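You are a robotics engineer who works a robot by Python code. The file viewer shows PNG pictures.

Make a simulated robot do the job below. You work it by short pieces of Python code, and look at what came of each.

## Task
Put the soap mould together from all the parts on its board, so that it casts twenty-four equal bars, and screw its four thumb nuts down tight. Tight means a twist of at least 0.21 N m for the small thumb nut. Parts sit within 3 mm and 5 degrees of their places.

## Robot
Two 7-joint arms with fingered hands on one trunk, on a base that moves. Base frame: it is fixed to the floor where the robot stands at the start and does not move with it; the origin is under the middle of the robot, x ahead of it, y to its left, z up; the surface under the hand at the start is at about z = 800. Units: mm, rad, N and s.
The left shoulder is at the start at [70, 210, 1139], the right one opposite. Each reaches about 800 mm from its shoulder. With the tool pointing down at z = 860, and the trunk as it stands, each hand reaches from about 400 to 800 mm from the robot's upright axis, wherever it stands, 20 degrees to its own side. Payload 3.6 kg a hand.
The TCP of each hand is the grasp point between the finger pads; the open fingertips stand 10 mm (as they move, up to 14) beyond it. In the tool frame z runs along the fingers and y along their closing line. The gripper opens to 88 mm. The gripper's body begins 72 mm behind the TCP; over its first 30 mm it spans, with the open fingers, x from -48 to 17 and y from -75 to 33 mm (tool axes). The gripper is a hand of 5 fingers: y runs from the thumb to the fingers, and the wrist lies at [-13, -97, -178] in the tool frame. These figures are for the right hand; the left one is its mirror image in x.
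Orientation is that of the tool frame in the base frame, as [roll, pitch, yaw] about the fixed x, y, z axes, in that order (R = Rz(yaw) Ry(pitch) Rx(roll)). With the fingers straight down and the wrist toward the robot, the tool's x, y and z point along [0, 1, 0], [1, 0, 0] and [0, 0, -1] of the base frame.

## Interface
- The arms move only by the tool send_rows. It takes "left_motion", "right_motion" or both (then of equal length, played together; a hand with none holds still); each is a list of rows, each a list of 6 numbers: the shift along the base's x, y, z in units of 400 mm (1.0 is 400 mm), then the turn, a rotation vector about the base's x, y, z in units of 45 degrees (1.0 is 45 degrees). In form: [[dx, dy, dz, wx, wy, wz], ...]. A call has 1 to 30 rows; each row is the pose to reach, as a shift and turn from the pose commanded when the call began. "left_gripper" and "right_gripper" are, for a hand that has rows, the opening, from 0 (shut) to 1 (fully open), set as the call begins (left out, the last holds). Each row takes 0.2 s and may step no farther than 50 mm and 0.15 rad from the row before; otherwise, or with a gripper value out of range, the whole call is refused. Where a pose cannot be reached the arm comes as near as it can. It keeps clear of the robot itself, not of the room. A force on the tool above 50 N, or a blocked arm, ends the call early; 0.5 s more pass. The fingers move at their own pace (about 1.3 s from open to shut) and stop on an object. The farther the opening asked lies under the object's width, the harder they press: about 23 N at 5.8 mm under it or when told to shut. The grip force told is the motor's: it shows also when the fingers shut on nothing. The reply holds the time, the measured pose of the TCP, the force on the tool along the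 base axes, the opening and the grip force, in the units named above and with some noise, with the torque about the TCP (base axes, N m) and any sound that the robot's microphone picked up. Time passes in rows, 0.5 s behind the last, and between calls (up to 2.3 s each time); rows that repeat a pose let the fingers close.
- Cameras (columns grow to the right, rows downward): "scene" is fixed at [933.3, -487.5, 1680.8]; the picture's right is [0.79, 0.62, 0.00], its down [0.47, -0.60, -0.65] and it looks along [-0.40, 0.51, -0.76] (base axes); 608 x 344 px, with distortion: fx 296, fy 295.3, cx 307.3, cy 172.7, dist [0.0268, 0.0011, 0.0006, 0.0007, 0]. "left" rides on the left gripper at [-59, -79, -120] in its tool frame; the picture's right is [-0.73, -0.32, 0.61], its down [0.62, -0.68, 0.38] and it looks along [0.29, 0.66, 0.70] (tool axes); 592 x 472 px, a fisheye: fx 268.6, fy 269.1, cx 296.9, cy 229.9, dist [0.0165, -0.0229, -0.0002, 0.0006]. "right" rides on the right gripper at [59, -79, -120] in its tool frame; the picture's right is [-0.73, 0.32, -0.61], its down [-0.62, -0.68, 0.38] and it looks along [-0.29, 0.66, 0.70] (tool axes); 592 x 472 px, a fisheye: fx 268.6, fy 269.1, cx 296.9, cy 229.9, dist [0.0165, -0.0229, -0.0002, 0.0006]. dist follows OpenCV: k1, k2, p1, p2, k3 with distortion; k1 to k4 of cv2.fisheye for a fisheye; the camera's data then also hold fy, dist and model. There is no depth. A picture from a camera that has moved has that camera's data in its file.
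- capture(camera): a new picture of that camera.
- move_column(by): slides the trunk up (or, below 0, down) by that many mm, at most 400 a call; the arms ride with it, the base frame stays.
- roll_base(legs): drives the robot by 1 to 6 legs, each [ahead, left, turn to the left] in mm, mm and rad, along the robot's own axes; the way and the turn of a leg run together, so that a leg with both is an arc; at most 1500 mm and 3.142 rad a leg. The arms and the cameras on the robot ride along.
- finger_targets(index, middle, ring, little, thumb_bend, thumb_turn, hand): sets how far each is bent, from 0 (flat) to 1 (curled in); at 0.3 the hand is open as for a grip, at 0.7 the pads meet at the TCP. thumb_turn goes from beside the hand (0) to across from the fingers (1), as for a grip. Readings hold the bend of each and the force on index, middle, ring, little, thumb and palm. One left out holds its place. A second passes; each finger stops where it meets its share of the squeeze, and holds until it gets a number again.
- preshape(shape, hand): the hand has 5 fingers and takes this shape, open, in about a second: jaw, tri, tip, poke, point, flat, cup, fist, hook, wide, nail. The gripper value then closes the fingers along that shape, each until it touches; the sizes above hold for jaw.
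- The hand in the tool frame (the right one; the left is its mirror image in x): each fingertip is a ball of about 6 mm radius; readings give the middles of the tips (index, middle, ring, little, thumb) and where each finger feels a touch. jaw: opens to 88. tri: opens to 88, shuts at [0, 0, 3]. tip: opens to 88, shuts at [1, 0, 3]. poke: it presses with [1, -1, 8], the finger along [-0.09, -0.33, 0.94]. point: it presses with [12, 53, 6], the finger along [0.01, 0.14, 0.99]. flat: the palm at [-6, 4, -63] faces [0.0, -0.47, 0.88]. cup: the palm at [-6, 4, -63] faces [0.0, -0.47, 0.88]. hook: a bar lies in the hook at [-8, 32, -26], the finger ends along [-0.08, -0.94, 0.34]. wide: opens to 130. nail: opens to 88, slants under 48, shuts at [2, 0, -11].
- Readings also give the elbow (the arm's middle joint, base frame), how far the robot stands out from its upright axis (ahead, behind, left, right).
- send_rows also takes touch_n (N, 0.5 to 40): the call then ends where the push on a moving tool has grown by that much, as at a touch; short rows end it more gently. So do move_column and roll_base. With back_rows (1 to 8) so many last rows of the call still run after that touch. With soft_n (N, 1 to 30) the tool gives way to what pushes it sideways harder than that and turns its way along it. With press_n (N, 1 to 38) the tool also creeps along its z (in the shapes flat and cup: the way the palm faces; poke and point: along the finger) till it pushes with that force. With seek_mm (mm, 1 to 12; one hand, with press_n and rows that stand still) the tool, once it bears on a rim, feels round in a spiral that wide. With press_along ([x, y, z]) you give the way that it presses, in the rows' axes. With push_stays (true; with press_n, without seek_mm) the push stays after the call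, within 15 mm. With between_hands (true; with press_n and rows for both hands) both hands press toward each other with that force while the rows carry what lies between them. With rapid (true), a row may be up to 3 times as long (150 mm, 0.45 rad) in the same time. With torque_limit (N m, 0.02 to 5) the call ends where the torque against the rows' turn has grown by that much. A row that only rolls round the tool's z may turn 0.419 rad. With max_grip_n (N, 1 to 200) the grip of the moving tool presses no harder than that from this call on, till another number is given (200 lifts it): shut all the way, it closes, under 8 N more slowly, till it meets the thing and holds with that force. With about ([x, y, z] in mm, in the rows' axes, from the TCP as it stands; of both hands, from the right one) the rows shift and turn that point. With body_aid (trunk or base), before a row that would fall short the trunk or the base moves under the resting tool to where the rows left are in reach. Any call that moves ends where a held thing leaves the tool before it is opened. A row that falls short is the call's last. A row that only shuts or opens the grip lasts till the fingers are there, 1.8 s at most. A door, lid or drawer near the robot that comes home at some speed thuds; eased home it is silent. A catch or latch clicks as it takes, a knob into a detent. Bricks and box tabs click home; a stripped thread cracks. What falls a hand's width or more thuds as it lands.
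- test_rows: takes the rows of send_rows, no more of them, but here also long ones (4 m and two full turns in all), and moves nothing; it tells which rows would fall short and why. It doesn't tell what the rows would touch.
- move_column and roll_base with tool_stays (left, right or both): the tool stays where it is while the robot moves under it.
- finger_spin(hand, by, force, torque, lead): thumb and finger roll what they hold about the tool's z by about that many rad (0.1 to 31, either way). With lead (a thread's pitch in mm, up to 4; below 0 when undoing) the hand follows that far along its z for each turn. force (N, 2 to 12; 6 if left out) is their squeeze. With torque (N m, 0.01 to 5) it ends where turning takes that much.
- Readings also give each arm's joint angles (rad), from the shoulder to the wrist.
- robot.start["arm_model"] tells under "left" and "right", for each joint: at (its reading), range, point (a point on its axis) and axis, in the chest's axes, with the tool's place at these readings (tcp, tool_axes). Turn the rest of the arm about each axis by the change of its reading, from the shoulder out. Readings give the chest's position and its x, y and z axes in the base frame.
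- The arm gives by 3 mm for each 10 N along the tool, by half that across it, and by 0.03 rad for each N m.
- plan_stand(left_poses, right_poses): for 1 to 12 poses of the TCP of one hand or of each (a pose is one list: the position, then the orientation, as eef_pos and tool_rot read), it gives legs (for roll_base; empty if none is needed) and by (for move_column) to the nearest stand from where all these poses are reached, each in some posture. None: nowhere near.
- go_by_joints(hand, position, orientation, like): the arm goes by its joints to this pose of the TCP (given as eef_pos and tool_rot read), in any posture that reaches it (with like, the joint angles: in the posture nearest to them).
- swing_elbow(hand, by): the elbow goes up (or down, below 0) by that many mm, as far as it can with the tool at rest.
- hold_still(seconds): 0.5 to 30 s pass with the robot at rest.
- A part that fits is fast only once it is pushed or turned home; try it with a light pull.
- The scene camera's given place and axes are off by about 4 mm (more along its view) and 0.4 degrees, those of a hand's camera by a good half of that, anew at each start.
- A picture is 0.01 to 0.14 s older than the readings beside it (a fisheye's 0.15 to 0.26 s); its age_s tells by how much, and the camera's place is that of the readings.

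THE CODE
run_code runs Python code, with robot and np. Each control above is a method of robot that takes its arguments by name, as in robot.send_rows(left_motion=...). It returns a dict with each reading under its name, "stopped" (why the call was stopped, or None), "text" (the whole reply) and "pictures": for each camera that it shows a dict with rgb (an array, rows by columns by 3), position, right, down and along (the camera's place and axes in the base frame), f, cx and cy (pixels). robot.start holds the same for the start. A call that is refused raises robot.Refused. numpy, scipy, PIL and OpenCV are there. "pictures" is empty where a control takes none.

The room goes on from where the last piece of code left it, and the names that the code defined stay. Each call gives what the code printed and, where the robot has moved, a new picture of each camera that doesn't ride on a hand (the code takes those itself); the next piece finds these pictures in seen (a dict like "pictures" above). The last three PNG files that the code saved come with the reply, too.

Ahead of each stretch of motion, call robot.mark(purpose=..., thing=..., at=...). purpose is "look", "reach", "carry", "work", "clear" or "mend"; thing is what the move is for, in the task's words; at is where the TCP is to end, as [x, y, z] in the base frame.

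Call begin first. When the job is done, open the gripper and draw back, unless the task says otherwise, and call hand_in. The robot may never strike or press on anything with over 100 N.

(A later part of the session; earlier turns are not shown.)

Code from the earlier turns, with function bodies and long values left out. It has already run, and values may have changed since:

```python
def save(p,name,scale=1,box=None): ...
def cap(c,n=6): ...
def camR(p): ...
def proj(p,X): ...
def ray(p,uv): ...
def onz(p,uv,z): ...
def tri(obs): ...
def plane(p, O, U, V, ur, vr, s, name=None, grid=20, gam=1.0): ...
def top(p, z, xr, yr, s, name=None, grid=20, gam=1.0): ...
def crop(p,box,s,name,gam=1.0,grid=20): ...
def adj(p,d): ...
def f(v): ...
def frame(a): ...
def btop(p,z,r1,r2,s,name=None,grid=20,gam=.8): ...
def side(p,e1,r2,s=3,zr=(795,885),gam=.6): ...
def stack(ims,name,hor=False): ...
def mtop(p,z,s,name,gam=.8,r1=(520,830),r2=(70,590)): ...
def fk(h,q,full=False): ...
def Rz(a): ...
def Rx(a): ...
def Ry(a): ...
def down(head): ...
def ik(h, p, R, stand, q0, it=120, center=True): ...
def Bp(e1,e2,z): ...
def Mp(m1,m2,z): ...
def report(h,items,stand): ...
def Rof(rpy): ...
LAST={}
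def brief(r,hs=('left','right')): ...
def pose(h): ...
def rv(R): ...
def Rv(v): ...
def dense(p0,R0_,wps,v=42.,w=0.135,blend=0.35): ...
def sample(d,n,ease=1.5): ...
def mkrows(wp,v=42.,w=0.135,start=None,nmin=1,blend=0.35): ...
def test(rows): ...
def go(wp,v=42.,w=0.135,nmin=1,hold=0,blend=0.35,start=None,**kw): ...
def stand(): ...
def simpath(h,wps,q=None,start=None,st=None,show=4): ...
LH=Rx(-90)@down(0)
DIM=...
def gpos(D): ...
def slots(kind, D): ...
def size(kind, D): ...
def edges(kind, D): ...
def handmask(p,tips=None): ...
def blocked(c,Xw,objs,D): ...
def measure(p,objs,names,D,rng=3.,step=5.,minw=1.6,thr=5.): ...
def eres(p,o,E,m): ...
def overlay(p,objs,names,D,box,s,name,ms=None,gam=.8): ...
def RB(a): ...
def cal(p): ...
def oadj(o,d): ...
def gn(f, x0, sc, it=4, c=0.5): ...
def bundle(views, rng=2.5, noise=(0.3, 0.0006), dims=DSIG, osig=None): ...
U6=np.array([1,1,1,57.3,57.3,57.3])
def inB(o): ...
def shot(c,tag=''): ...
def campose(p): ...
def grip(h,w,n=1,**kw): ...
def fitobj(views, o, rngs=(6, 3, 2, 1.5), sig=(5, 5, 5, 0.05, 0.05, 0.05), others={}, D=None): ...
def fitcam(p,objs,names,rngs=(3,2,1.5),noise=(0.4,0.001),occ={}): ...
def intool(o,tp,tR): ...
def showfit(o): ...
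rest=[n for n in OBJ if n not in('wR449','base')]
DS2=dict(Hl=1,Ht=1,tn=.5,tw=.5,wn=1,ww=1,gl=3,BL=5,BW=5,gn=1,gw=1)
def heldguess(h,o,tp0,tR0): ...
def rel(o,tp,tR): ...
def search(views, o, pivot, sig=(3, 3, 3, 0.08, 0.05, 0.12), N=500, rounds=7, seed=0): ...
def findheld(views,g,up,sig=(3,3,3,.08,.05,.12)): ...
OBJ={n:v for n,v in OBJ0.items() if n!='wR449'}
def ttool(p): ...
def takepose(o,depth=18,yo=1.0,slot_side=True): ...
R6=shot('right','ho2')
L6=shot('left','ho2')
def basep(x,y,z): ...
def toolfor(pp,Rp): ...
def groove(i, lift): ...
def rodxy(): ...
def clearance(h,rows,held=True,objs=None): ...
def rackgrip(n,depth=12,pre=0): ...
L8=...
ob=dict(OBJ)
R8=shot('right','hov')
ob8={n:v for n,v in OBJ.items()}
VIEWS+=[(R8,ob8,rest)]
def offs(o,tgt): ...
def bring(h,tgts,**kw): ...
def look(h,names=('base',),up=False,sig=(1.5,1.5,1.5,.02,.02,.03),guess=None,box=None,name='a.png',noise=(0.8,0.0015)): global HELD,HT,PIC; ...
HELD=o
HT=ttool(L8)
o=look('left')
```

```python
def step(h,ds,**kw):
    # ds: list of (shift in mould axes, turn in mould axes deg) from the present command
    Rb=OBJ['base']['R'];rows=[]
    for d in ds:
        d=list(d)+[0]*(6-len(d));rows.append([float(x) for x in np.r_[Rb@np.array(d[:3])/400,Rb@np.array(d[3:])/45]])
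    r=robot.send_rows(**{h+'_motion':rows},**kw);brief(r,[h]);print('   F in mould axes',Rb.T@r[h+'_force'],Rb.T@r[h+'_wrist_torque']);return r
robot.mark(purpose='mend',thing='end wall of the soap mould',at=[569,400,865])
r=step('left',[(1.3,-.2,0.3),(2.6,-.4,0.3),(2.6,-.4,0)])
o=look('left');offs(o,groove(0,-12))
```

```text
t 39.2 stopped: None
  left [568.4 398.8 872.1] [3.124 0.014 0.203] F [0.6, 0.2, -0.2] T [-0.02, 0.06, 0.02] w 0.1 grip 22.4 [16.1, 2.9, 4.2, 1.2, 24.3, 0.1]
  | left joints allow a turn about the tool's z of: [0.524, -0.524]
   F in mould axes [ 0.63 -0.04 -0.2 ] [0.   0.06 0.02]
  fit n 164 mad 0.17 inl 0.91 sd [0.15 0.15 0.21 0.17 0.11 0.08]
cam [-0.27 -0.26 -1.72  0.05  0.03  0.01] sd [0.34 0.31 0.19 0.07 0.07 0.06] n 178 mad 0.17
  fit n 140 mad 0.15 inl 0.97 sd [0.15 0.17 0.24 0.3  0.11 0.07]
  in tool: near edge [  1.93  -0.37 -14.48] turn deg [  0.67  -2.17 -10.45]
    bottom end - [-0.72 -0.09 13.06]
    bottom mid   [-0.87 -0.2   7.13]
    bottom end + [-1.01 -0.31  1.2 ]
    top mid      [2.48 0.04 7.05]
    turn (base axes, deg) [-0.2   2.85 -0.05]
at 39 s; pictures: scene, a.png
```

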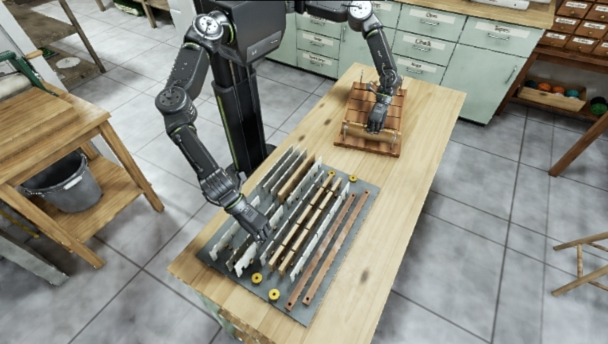

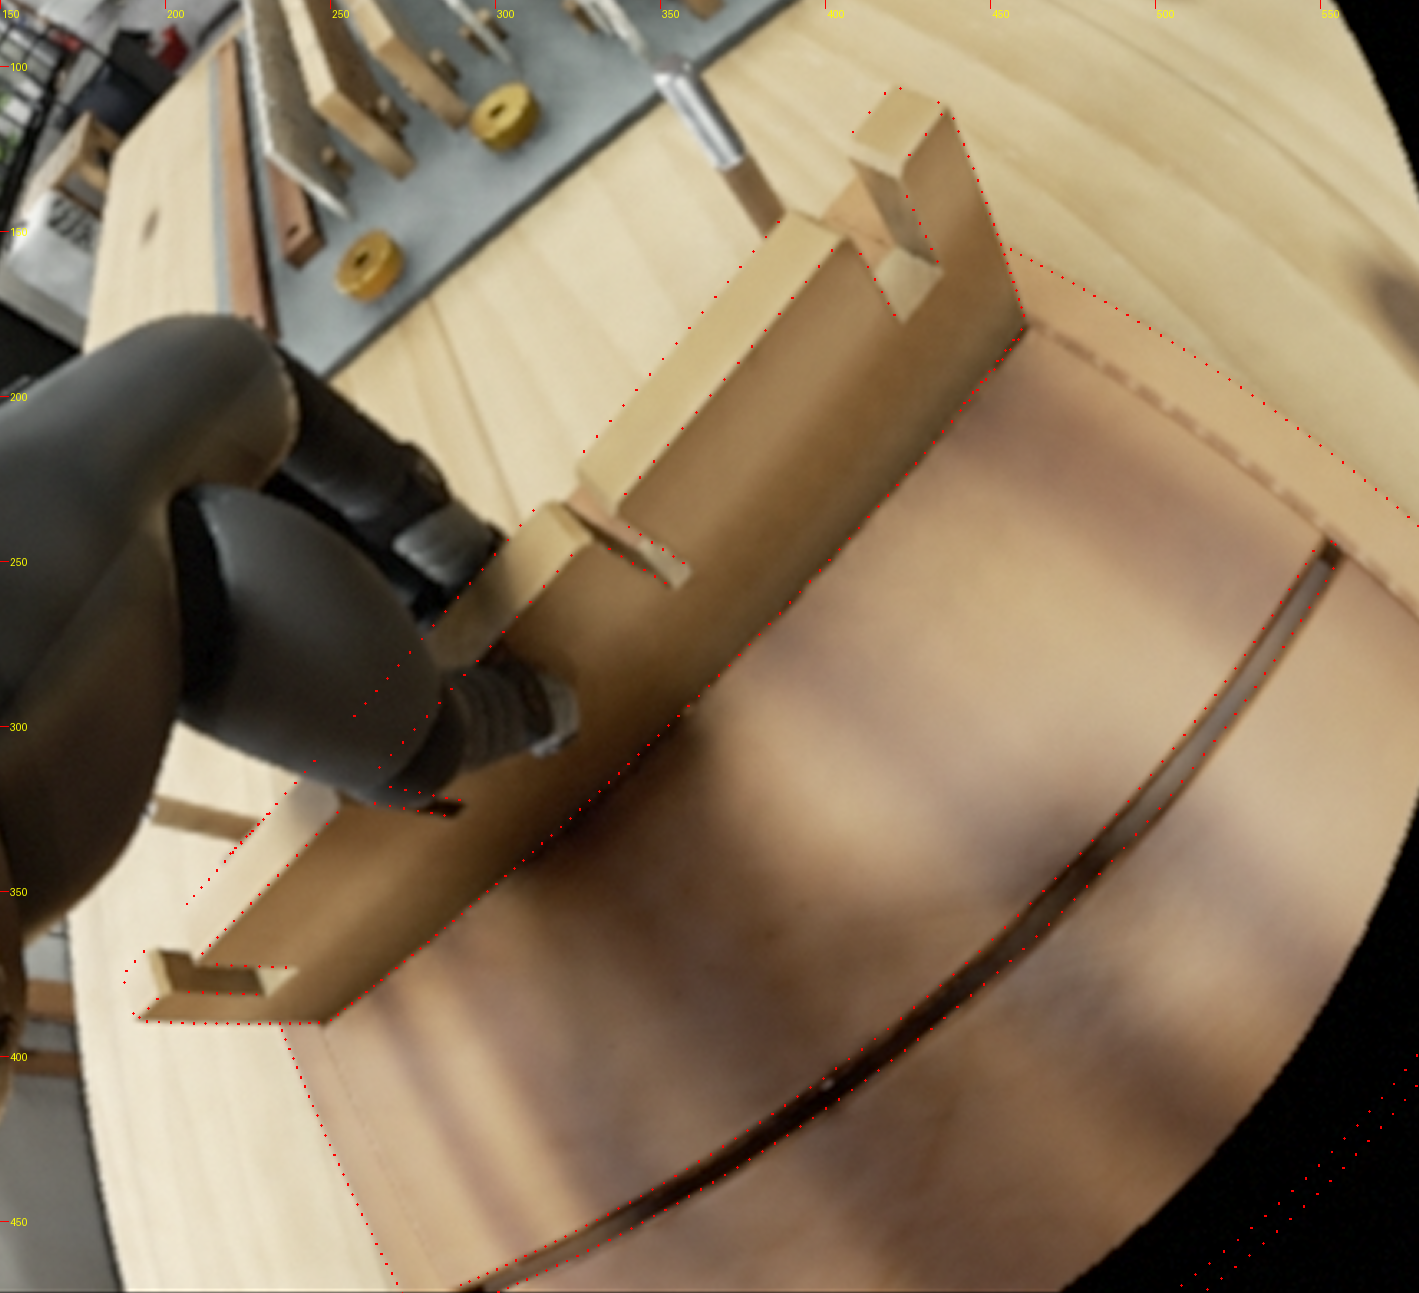

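```python
Rb=OBJ['base']['R']
pp,Rp=groove(0,-13.5)
r=bring('left',[(HELD['p']+Rb@[1.1,0.1,0],HELD['R']),(pp+Rb@[0.3,0,0],Rp)],v=1.5,w=0.012,touch_n=5,blend=0.2)
o=look('left');offs(o,groove(0,-12))
```

```text
t 41.2 stopped: None
  left [566.5 398.4 864.3] [ 3.138 -0.037  0.208] F [-1.0, -1.0, 3.3] T [0.04, 0.04, 0.02] w 0.5 grip 23.1 [15.9, 3.7, 4.2, 0.8, 24.1, 0.0]
  | left joints allow a turn about the tool's z of: [0.524, -0.524]
  fit n 173 mad 0.18 inl 0.84 sd [0.15 0.17 0.25 0.12 0.16 0.09]
cam [ 0.46  0.19 -0.7   0.01  0.02 -0.1 ] sd [0.34 0.31 0.19 0.07 0.08 0.06] n 180 mad 0.17
  fit n 122 mad 0.23 inl 0.80 sd [0.15 0.2  0.32 0.49 0.15 0.08]
  in tool: near edge [  1.33  -1.59 -16.51] turn deg [ -2.45  -1.78 -10.27]
    bottom end - [-0.45 -2.    3.07]
    bottom mid   [-0.45 -2.31  2.95]
    bottom end + [-0.45 -2.63  2.84]
    top mid      [-0.38  1.24  2.86]
    turn (base axes, deg) [-3.03  0.06 -0.15]
at 41 s; pictures: scene, a.png
```

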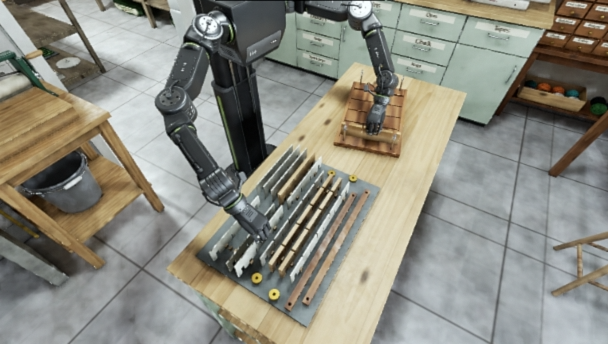

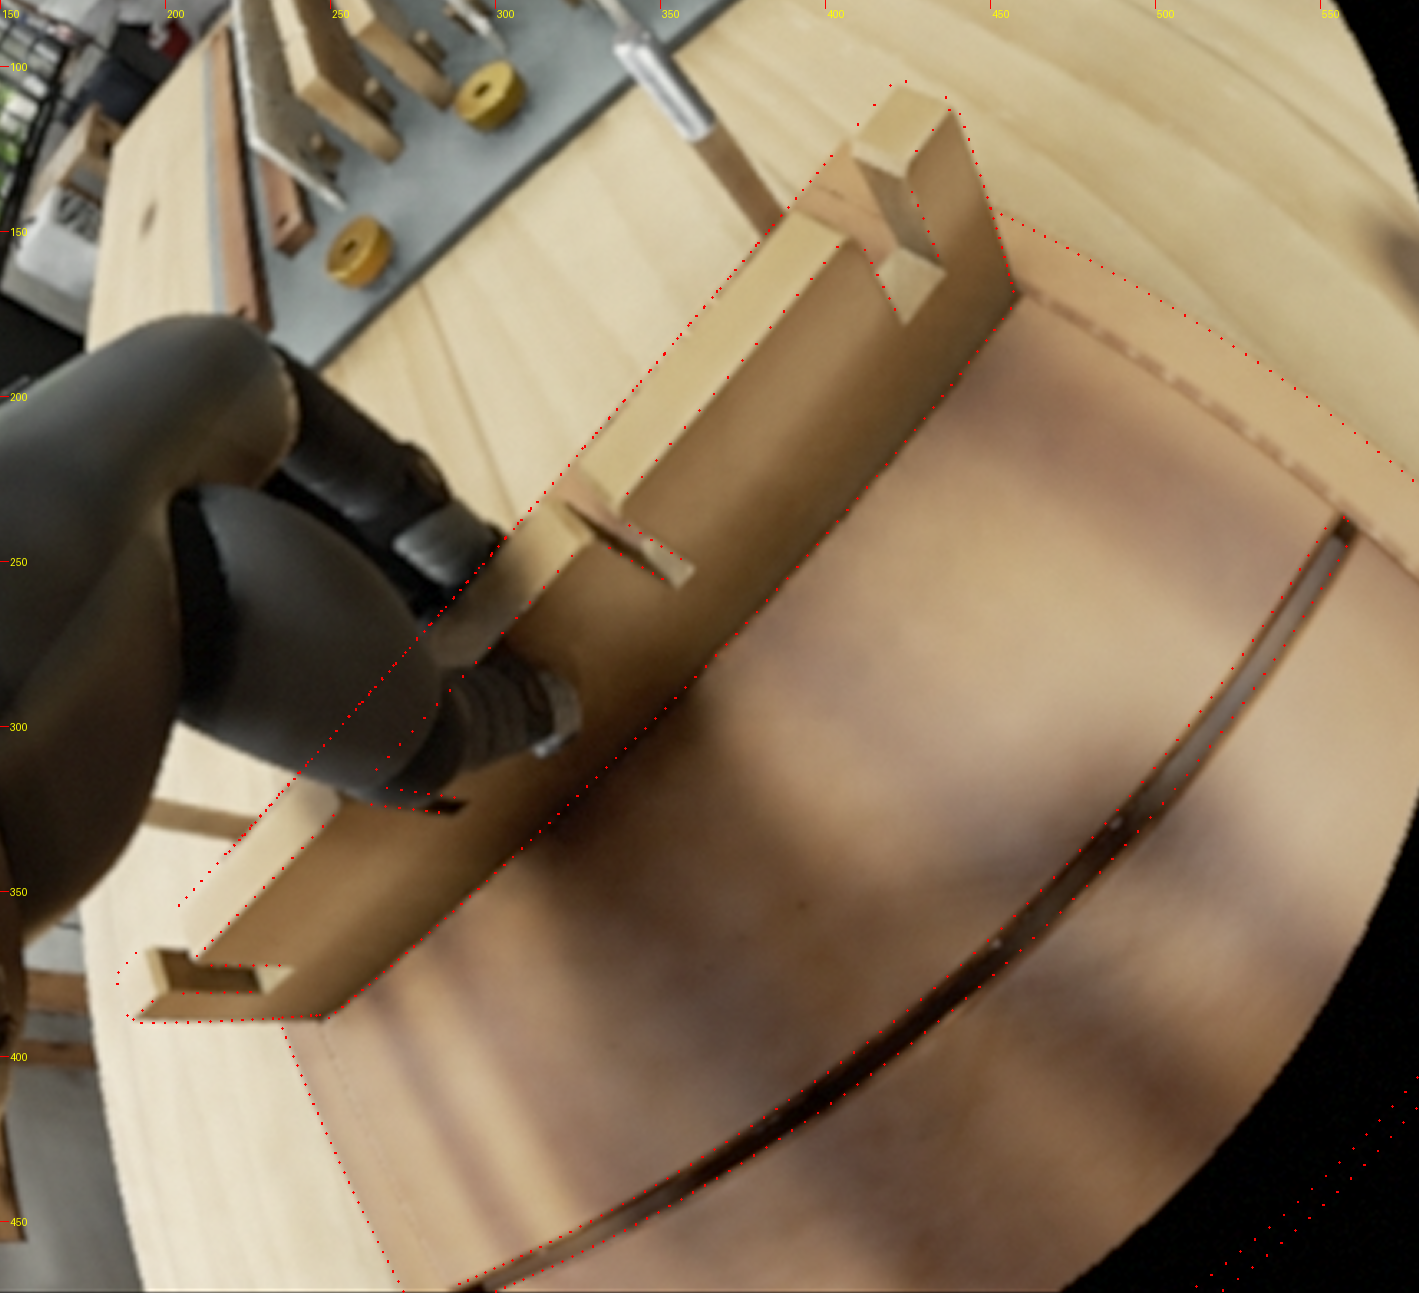

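```python
def seated(p,kind,tgt,sig=(0.7,0.5,2,.015,.01,.003),rngs=(3,2,1.5),occ=None):
    g=dict(kind=kind,p=tgt[0],R=tgt[1]);o=fitobj([cal(p)],g,rngs=rngs,sig=sig,others=occ or OBJ);showfit(o);offs(o,tgt);return o
o=seated(PIC,'swt',groove(0,-12))
pp,Rp=groove(0,-12);OBJ['W0']=dict(kind='swt',p=pp,R=Rp)
robot.mark(purpose='clear',thing='end wall of the soap mould',at=[566,398,930])
rows={'left_motion':[[0]*6]*3+[[0,0,d/400,0,0,0] for d in (6,20,40,55,62)]}
r=robot.send_rows(**rows,left_gripper=36/88);brief(r,['left'])
p=shot('left');fitcam(p,OBJ,['base'],noise=(.8,.0015));o=seated(p,'swt',groove(0,-12),occ={'base':OBJ['base']})
ob=dict(OBJ);ob['W0']=o
overlay(cal(p),ob,['W0','base'],DIM,(150,80,580,472),3.3,'a.png')
print(ttool(R8),rackgrip('tR513'))
```

```text
fit n 132 mad 0.17 inl 0.89 sd [0.14 0.18 0.25 0.36 0.11 0.07]
    bottom end - [-0.31  0.04  0.81]
    bottom mid   [-0.31 -0.13  0.98]
    bottom end + [-0.31 -0.31  1.15]
    top mid      [-0.4   0.05  0.98]
    turn (base axes, deg) [-0.16 -0.08 -0.08]
t 45.4 stopped: None
  left [567.7 399.8 924.3] [ 3.138 -0.039  0.208] F [-0.1, -0.1, 1.0] T [0.03, -0.04, -0.01] w 36.3 grip 0.0 [0.0, 0.0, 0.0, 0.0, 0.0, 0.2]
  | left joints allow a turn about the tool's z of: [0.698, -0.349]
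cam [ 0.53 -0.31  0.48  0.    0.05  0.02] sd [0.37 0.35 0.22 0.07 0.07 0.06] n 258 mad 0.23
  fit n 151 mad 0.12 inl 0.93 sd [0.19 0.19 0.38 0.4  0.18 0.08]
    bottom end - [ 0.22 -0.1   1.27]
    bottom mid   [ 0.22 -0.22  1.12]
    bottom end + [ 0.22 -0.35  0.97]
    top mid      [ 0.31 -0.26  1.12]
    turn (base axes, deg) [ 0.03  0.07 -0.06]
(array([ 551.21, -219.86,  894.43]), array([[-0.14,  0.99,  0.  ],
       [ 0.99,  0.14,  0.  ],
       [ 0.  ,  0.  , -1.  ]])) (array([ 549.99, -220.  ,  863.13]), array([[-0.14,  0.99,  0.  ],
       [ 0.99,  0.14,  0.  ],
       [ 0.  ,  0.  , -1.  ]]))
at 45 s; pictures: scene, a.png
```

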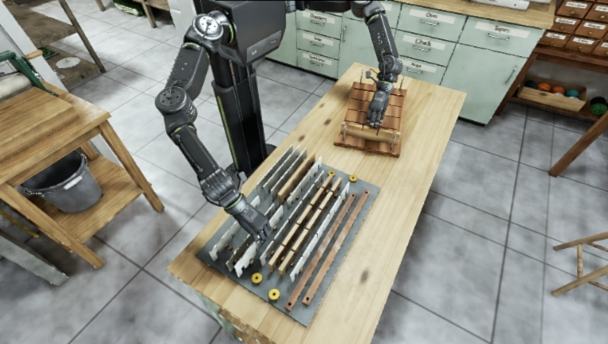

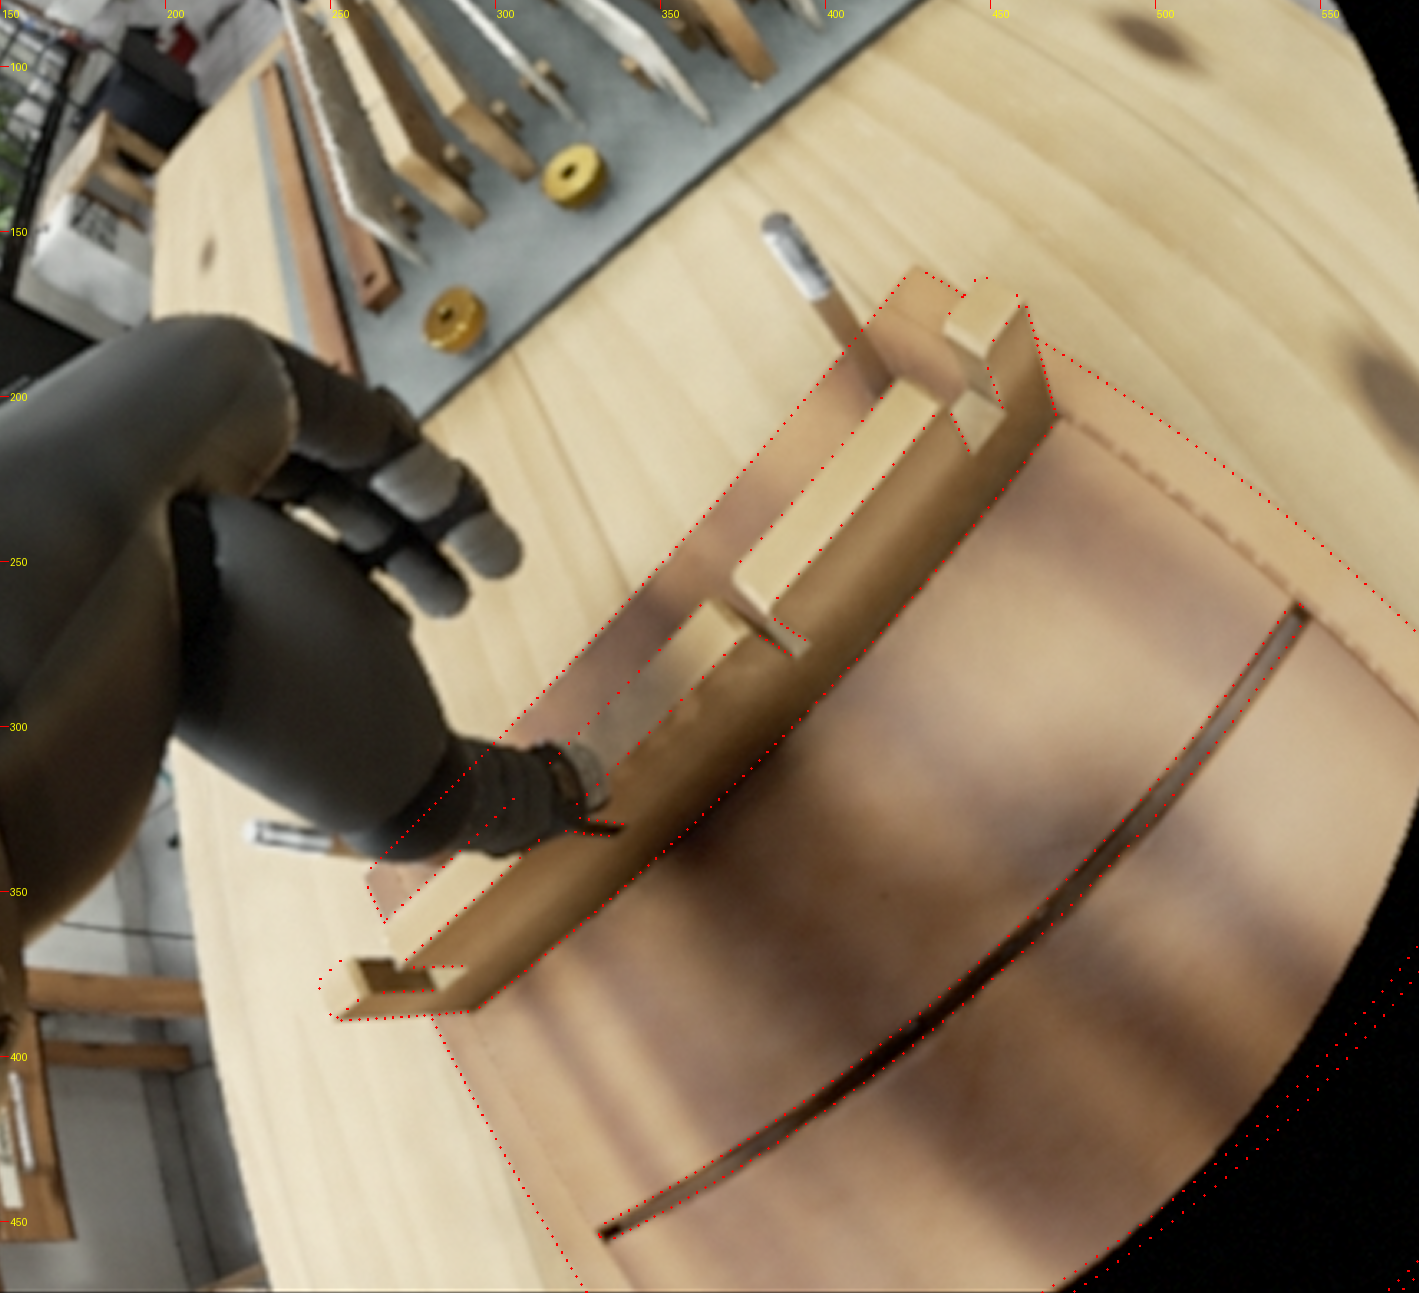

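```python
OBJ['W0']['p']=OBJ['W0']['p']+[0,0,1.0]
def pick(h,n,depth=12,pre=0,lift=85,wait=5,dx=0,start=None,**kw):
    global HELD,HT
    pg,Rg=rackgrip(n,depth,pre);pg=pg+OBJ[n]['R'][:,0]*dx
    r=go({h:[(pg,Rg)]},v=14,touch_n=4,start=start)
    if r['stopped']: return False
    r=grip(h,0,n=wait,**kw)
    HELD=OBJ.pop(n);HT=(pg,Rg)
    if lift:
        p,R=pose(h);r=go({h:[(p+[0,0,lift],None)]},v=25);print(r[h+'_fingertips'])
    return True
def inhand(h,up,sig=(3,3,3,.08,.05,.15),name='a.png',more=()):
    global HELD,HT,PIC
    p=shot(h);PIC=p;a,b=intool(HELD,*HT);tp,tR=ttool(p);g=dict(kind=HELD['kind'],p=tp+tR@a,R=tR@b)
    o=findheld([cal(p)],g,up,sig=sig);HELD=o;HT=(tp,tR);rel(o,tp,tR)
    if name: overlay(cal(p),{'o':o},['o'],DIM,((120,50,560,460) if h=='left' else (32,50,472,460)),2.8,name)
    return o
robot.mark(purpose='reach',thing='tall cross divider',at=list(rackgrip('tR513')[0]))
if pick('right','tR513',lift=0,start={'right':ttool(R8)}):
    robot.mark(purpose='carry',thing='tall cross divider',at=[490,329,1080])
    p,R=pose('right');r=go({'right':[(p+[0,0,85],None)]},v=25);print(r['right_fingertips'])
    o=inhand('right',True)
```

```text
t 47.1 stopped: None
  right [ 548.7 -220.3  863.5] [-3.142 -0.004  1.712] F [-0.2, -0.4, -1.1] T [-0.01, -0.02, 0.0] w 17.4 grip 0.1 [0.1, 0.1, 0.0, 0.1, 0.1, 0.0]
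  | right joints allow a turn about the tool's z of: [1.92, -0.175]
t 49.1 stopped: None
  right [ 548.6 -220.4  863.3] [ 3.14  -0.002  1.72 ] F [0.1, -1.1, -0.9] T [-0.05, 0.04, 0.17] w 0.2 grip 23.2 [9.7, 4.0, 4.5, 3.2, 21.7, 0.0]
  | right joints allow a turn about the tool's z of: [1.92, -0.175]
  tips [[5.4, 3.7, 3.1], [-8.5, 3.8, 3.3], [-22.6, 4.2, 0.2], [-36.2, 2.4, -10.3], [0.2, -7.2, 2.0]]
t 50.6 stopped: None
  right [ 549.2 -219.9  948.8] [ 3.141 -0.004  1.714] F [-1.1, -0.1, -1.0] T [0.01, 0.01, 0.0] w 0.2 grip 22.8 [14.6, 4.0, 2.4, 0.1, 20.7, 0.0]
  | right joints allow a turn about the tool's z of: [2.094, -0.349]
[[4.8, 7.7, 4.3], [-8.5, 3.8, 3.3], [-22.7, 0.8, -1.0], [-34.3, 0.8, -10.9], [1.6, -4.2, 1.6]]
  fit n 240 mad 0.08 inl 0.97 sd [0.11 0.12 0.16 0.14 0.1  0.1 ]
  in tool: near edge [  0.23   4.18 -12.19] turn deg [ 9.29 -2.05 15.49]
at 51 s; pictures: scene, a.png
```

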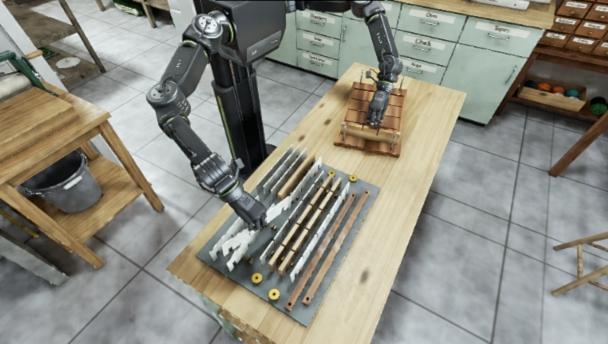

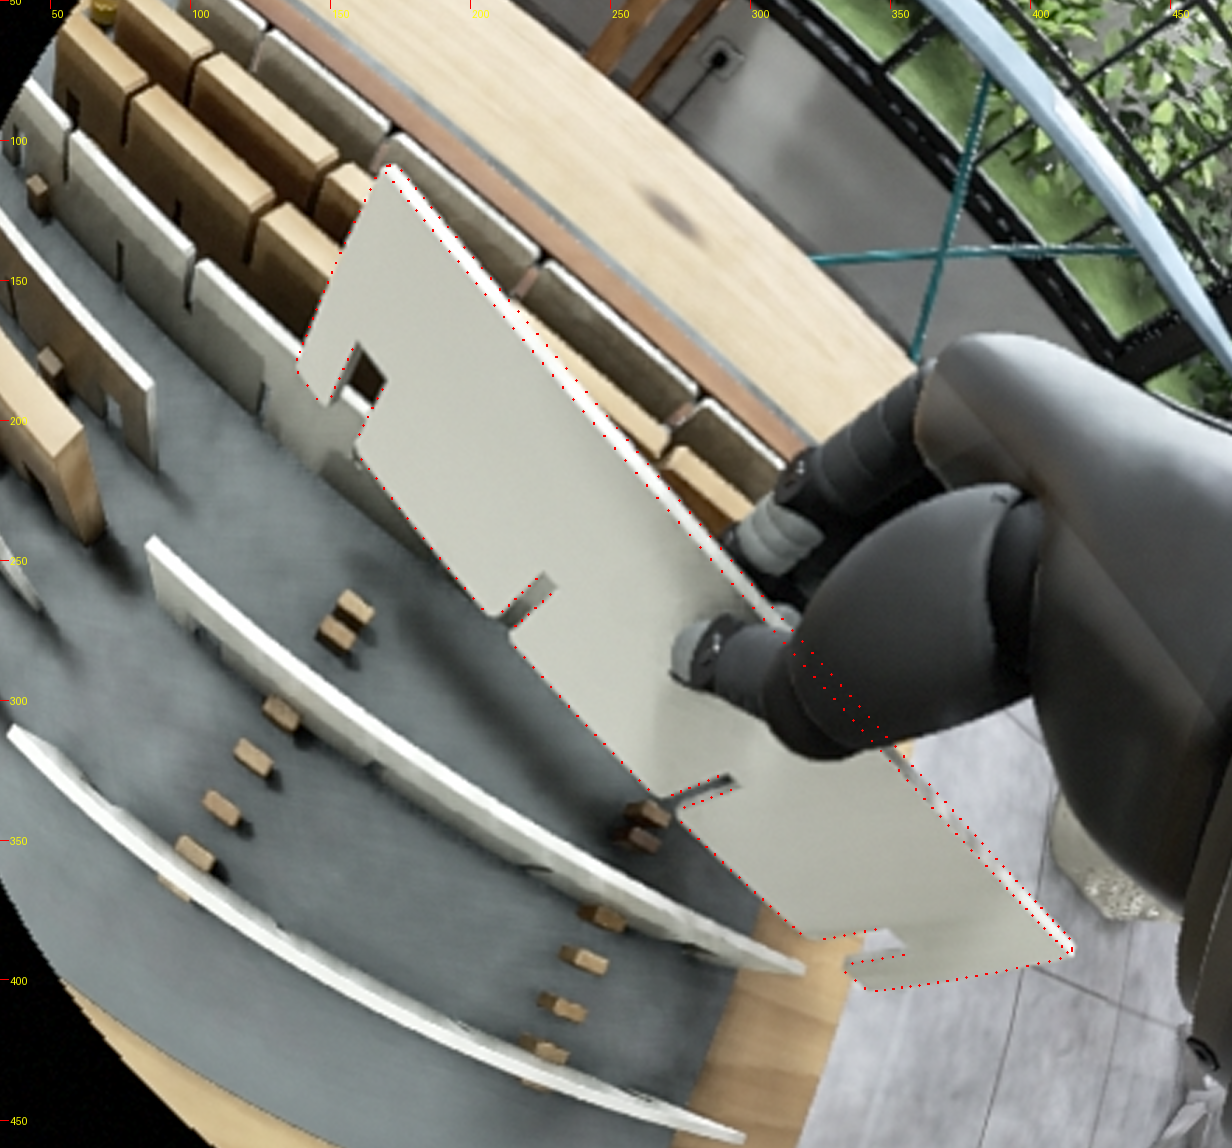

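```python
EQ={'n':(9.0,15.0,np.array([0,2.0,0])),'w':(1.0,10.0,np.array([0,-0.5,0]))}
def eqrel(h,kind,up,depth):
    # expected pose of the plate in the tool: (a,b)
    tx,tz,off=EQ[kind[1]];H=size(kind,DIM)[2];s=1 if h=='right' else -1
    T=Rv(np.radians([tx,0,s*tz]))
    sq=np.diag([-1.,1,-1]) if up else np.eye(3);b=T@sq
    near=off-T[:,2]*depth
    return (near-b[:,2]*H if up else near),b
def takepose(o,depth=17):
    a,b=eqrel('left',o['kind'],False,depth);Rt=o['R']@b.T;return o['p']-Rt@a,Rt
def hoplate(kind): return np.array([490,390,1085.]),Ry(EQ[kind[1]][1])@LH
pr,Rr_=toolfor(*hoplate(HELD['kind']));pl,Rl_=takepose(dict(kind=HELD['kind'],p=hoplate(HELD['kind'])[0],R=hoplate(HELD['kind'])[1]))
print(pr,Rr_,pl,Rl_)
def horows(lvia=None):
    pr,Rr_=toolfor(*hoplate(HELD['kind']));pl,Rl_=takepose(dict(kind=HELD['kind'],p=hoplate(HELD['kind'])[0],R=hoplate(HELD['kind'])[1]))
    p,R=pose('right');q,Q=pose('left');pre=pl-Rl_[:,2]*70
    mid=p+(pr-p)*0.35;mid[2]=1050
    lv=(q+pre)/2;lv[2]=1045;lv[1]=max(lv[1],pre[1]+30)
    return mkrows({'right':[(mid,Rv(rv(Rr_@R.T)*0.35)@R),(pr,Rr_)],'left':[(lv,Rv(rv(Rl_@Q.T)*0.5)@Q),(pre,Rl_)]},v=40,w=0.125),pr
rows,pr=horows();test(rows);c=clearance('right',rows)
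```

```text
[ 487.88  335.51 1084.92] [[-0.01  0.99  0.16]
 [-0.01 -0.16  0.99]
 [ 1.    0.01  0.01]] [ 488.02  372.69 1085.  ] [[-0.    0.99  0.15]
 [ 0.02  0.15 -0.99]
 [-1.    0.   -0.02]]
18 rows: every row is in reach
left fingertips at the last pose, as now bent (base frame): [[501.0, 442.0, 1092.0], [501.0, 442.0, 1077.0], [501.0, 445.0, 1064.0], [501.0, 456.0, 1051.0], [453.0, 435.0, 1087.0]]
right fingertips at the last pose, as now bent (base frame): [[495.0, 337.0, 1090.0], [492.0, 337.0, 1076.0], [489.0, 334.0, 1062.0], [487.0, 324.0, 1050.0], [484.0, 336.0, 1087.0]]
clearance [35, 43, 50, 57, 64, 70, 64, 63, 63, 62, 62, 64, 75, 88, 58, 59, 66, 66]
at 51 s; pictures: scene
```

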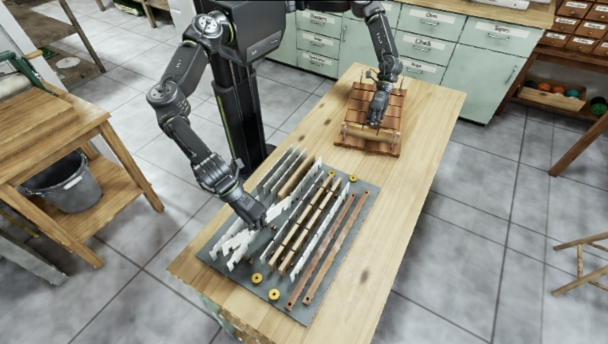

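```python
robot.mark(purpose='carry',thing='tall cross divider',at=list(pr))
r=robot.send_rows(**rows,left_gripper=36/88);brief(r);print(r['right_fingertips'],r['left_joint angles'],r['right_joint angles'])
o=inhand('right',True,sig=(2,2,2,.06,.06,.08))
pl_=shot('left');overlay(cal(pl_),{'o':o},['o'],DIM,(140,100,540,440),3,'b.png')
print(takepose(o))
```

```text
t 55.6 stopped: None
  left [ 476.5  441.4 1086.4] [3.011 1.546 1.595] F [-0.9, -0.7, 0.3] T [0.04, 0.0, 0.0] w 36.3 grip 0.0 [0.0, 0.0, 0.1, 0.0, 0.0, 0.1]
  right [ 489.1  333.4 1085.3] [ 0.169 -1.559 -1.905] F [1.0, -0.5, -0.1] T [-0.01, -0.02, -0.01] w 0.2 grip 23.2 [13.9, 3.3, 3.0, 0.5, 20.5, 0.0]
  | left joints allow a turn about the tool's z of: [1.92, -2.443]
  | right joints allow a turn about the tool's z of: [2.967, -2.443]
[[5.7, 5.6, 4.2], [-8.5, 3.8, 3.3], [-23.9, 2.3, -1.6], [-34.3, 0.8, -10.9], [-0.1, -5.1, 2.4]] [0.464, 1.077, -0.712, 2.089, 0.874, -0.073, 1.775] [0.45, 0.518, -0.682, 2.044, 0.421, -0.426, 1.871]
  fit n 250 mad 0.16 inl 0.90 sd [0.11 0.11 0.16 0.14 0.11 0.09]
  in tool: near edge [  0.02   3.4  -11.75] turn deg [ 7.75 -3.02 11.9 ]
(array([ 489.07,  371.44, 1082.59]), array([[ 0.06,  0.99,  0.13],
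       [-0.01,  0.13, -0.99],
       [-1.  ,  0.05,  0.02]]))
at 56 s; pictures: scene, a.png, b.png
```

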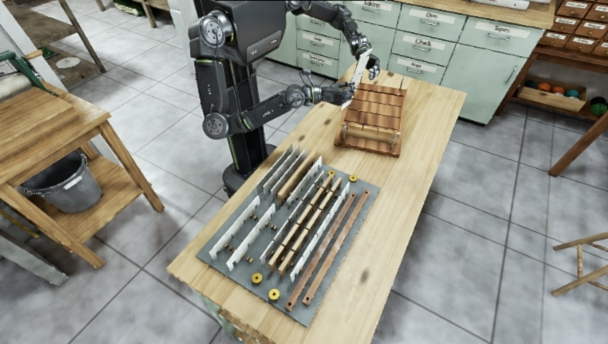

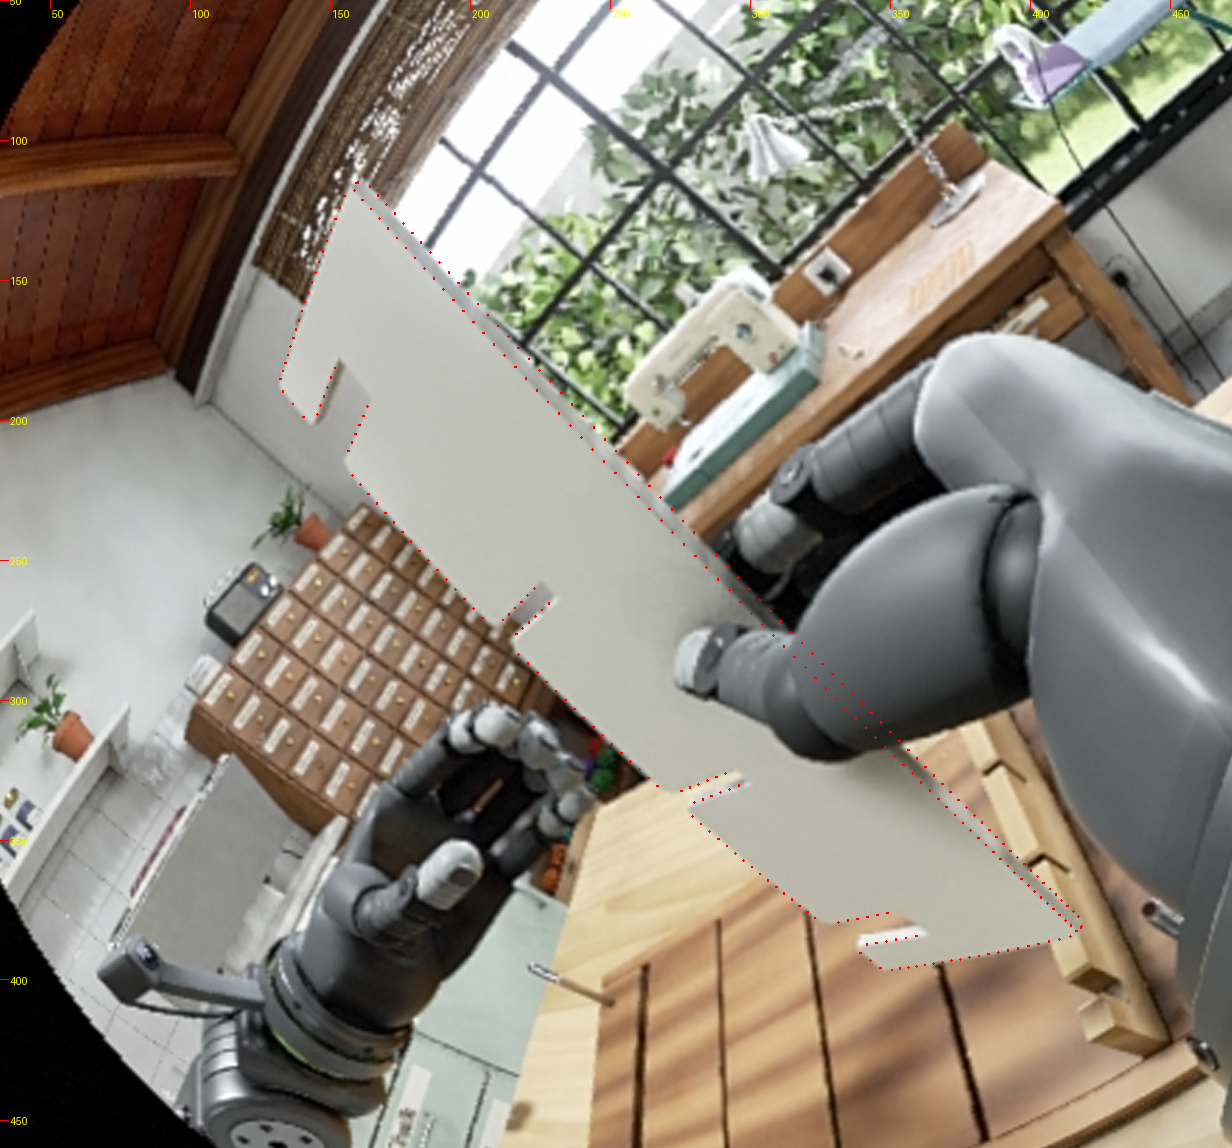

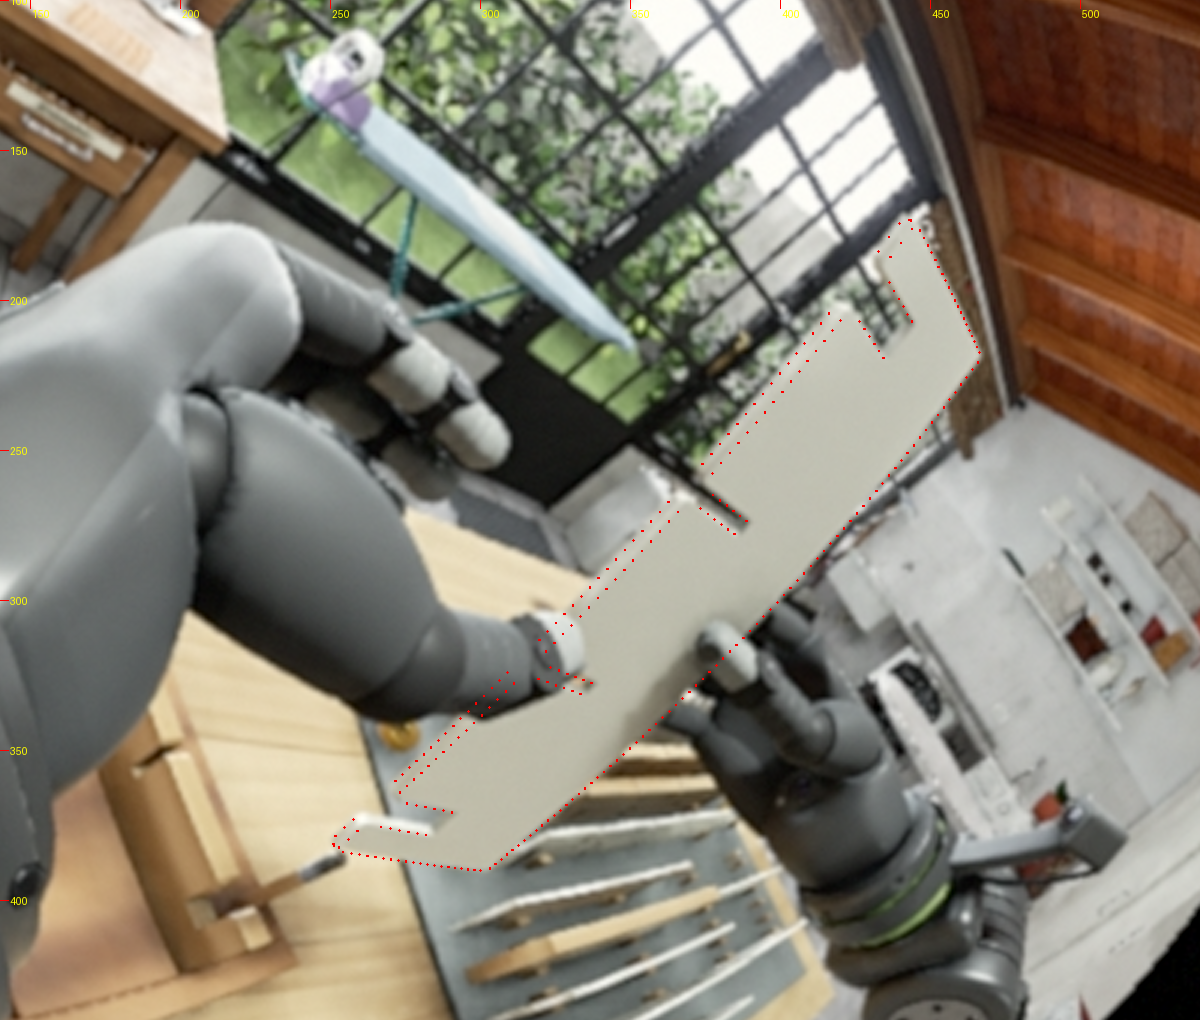

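```python
EQ['n']=(8.0,14.0,np.array([0,1.0,0]))
def handover(thing,wait=4):
    global HELD,HT
    p,R=takepose(HELD);zd=HELD['R'][:,2]
    robot.mark(purpose='reach',thing=thing,at=list(p))
    r=go({'left':[(p-zd*30,R),(p,R)]},v=22)
    r=grip('left',0,n=wait)
    f=r['left_finger forces']
    if f[4]<10: print('weak grip');return False
    HT=(p,R);q,Q=pose('right')
    robot.mark(purpose='clear',thing=thing,at=list(q+zd*60))
    rows={'right_motion':[[0]*6]*2+[list(np.r_[zd*d/400,0,0,0]) for d in (8,25,45,60)]}
    r=robot.send_rows(**rows,right_gripper=24/88 if HELD['kind'][1]=='n' else 32/88);brief(r);print(r['left_fingertips'])
    return True
if handover('tall cross divider'): o=inhand('left',False,sig=(2,2,2,.08,.05,.08))
```

```text
t 57.2 stopped: None
  left [ 490.1  370.8 1082.2] [ 1.183  1.534 -0.269] F [-0.7, -0.2, 0.5] T [-0.01, -0.02, 0.03] w 36.3 grip 0.1 [0.0, 0.0, 0.0, 0.0, 0.0, 0.1]
  | left joints allow a turn about the tool's z of: [1.92, -2.618]
t 59.6 stopped: None
  left [ 490.3  370.7 1082.1] [ 1.158  1.533 -0.294] F [0.1, 0.0, 0.1] T [0.02, -0.01, 0.02] w 0.0 grip 23.0 [14.3, 5.9, 2.7, 0.0, 22.1, 0.0]
  | left joints allow a turn about the tool's z of: [1.92, -2.618]
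  tips [[-5.3, 4.8, 3.6], [11.7, 2.0, 2.6], [24.2, -0.9, 0.3], [36.2, -0.7, -9.1], [-1.7, -7.1, 2.7]]
t 62.4 stopped: None
  left [ 490.   370.4 1082.2] [ 1.174  1.534 -0.279] F [0.4, 0.7, 0.5] T [0.04, 0.0, -0.01] w 0.0 grip 23.1 [14.8, 5.5, 3.2, 0.1, 23.4, 0.0]
  right [ 485.8  274.6 1085.7] [ 0.12  -1.559 -1.855] F [-0.3, 0.4, 0.2] T [0.01, 0.01, 0.0] w 24.2 grip 0.0 [0.0, 0.1, 0.0, 0.1, 0.0, 0.1]
  | right joints allow a turn about the tool's z of: [2.793, -2.094]
[[-5.3, 4.8, 3.6], [8.5, 2.1, 2.8], [23.2, -2.7, 1.1], [36.2, -0.7, -9.1], [-1.7, -7.1, 2.7]]
  fit n 215 mad 0.21 inl 0.89 sd [0.17 0.15 0.15 0.13 0.1  0.08]
  in tool: near edge [ -3.07   2.95 -18.  ] turn deg [  7.63   2.14 -16.24]
at 62 s; pictures: scene, a.png
```

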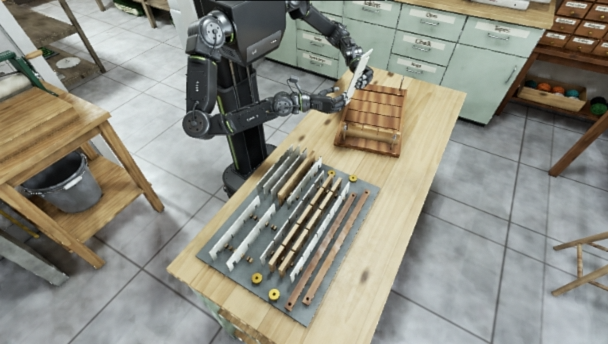

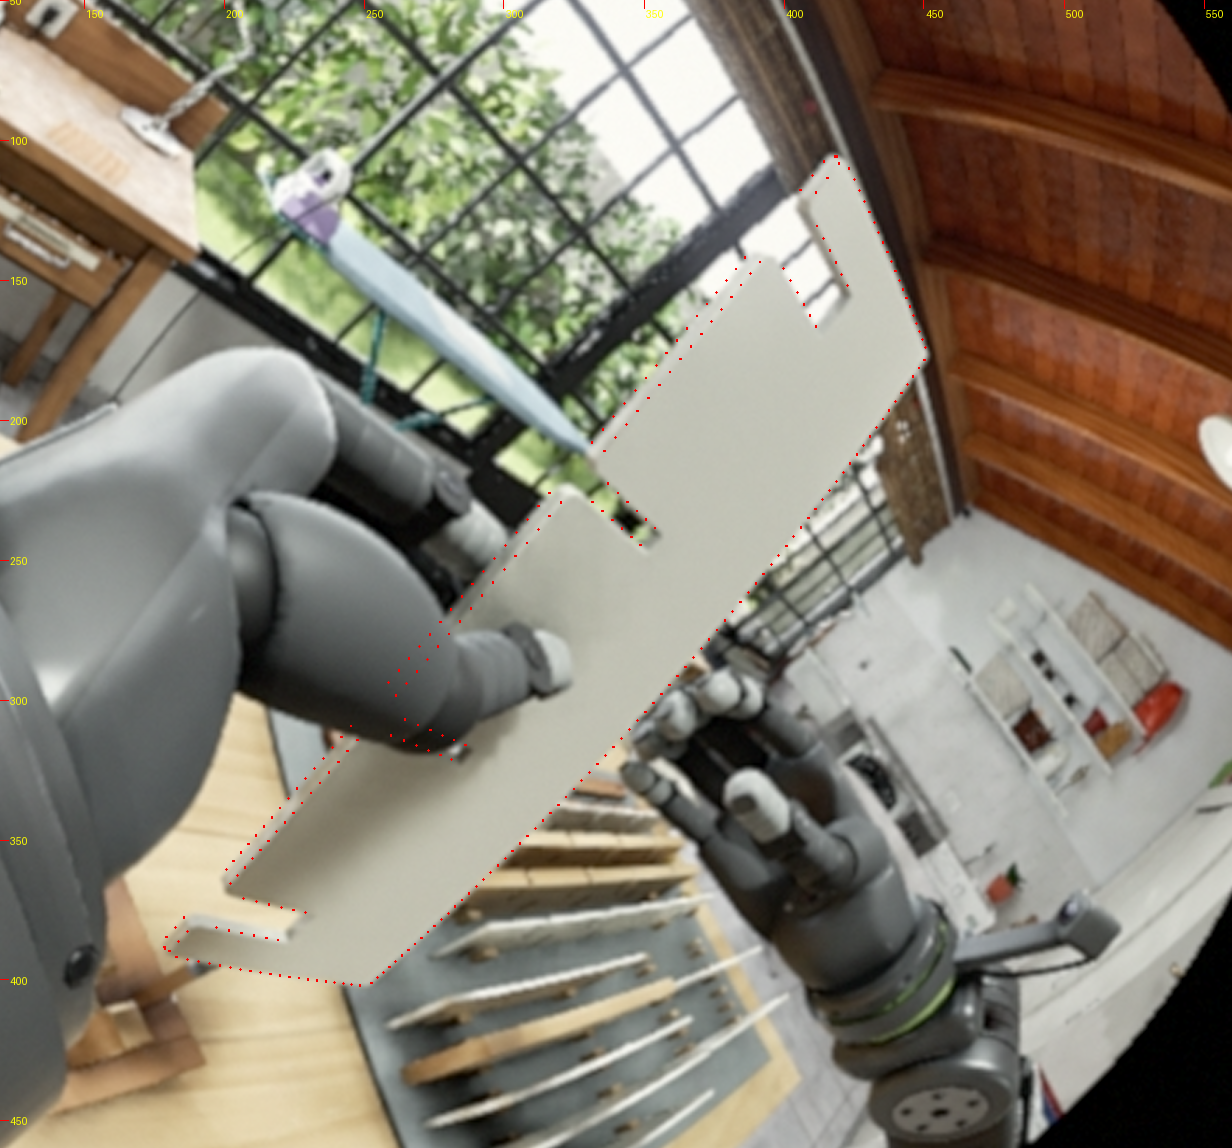

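```python
tp,tR=ttool(L6)
for n,a,b in [('tip',(244.4,308.4),(318.1,292.8)),('IP',(220.9,311.6),(308.8,293.8)),('MCP',(188,324),(280.6,299))]:
    X,e=tri([(cal(R6),np.array(a)),(cal(L6),np.array(b))]);print(n,tR.T@(X-tp),e)
Rq=shot('right');Lq=PIC
stack([crop(Rq,(240,150,420,360),4.5,None,0.6,10),crop(Lq,(330,270,450,390),7.5,None,0.6,10)],'a.png',True)
print(LAST['right_fingertips'])
```

```text
tip [ -1.33 -10.86   3.75] [array([-0.35, -1.21]), array([-0.44,  1.36])]
IP [ -6.08 -17.02 -14.33] [array([0.43, 1.59]), array([ 0.72, -2.14])]
MCP [-11.43 -30.44 -47.47] [array([0.51, 2.58]), array([ 1.51, -5.11])]
[[5.4, 17.0, 3.0], [-10.4, 17.5, 3.8], [-22.2, 18.8, 0.3], [-36.0, 20.2, -11.6], [-0.3, -17.6, 1.5]]
at 62 s; pictures: a.png
```

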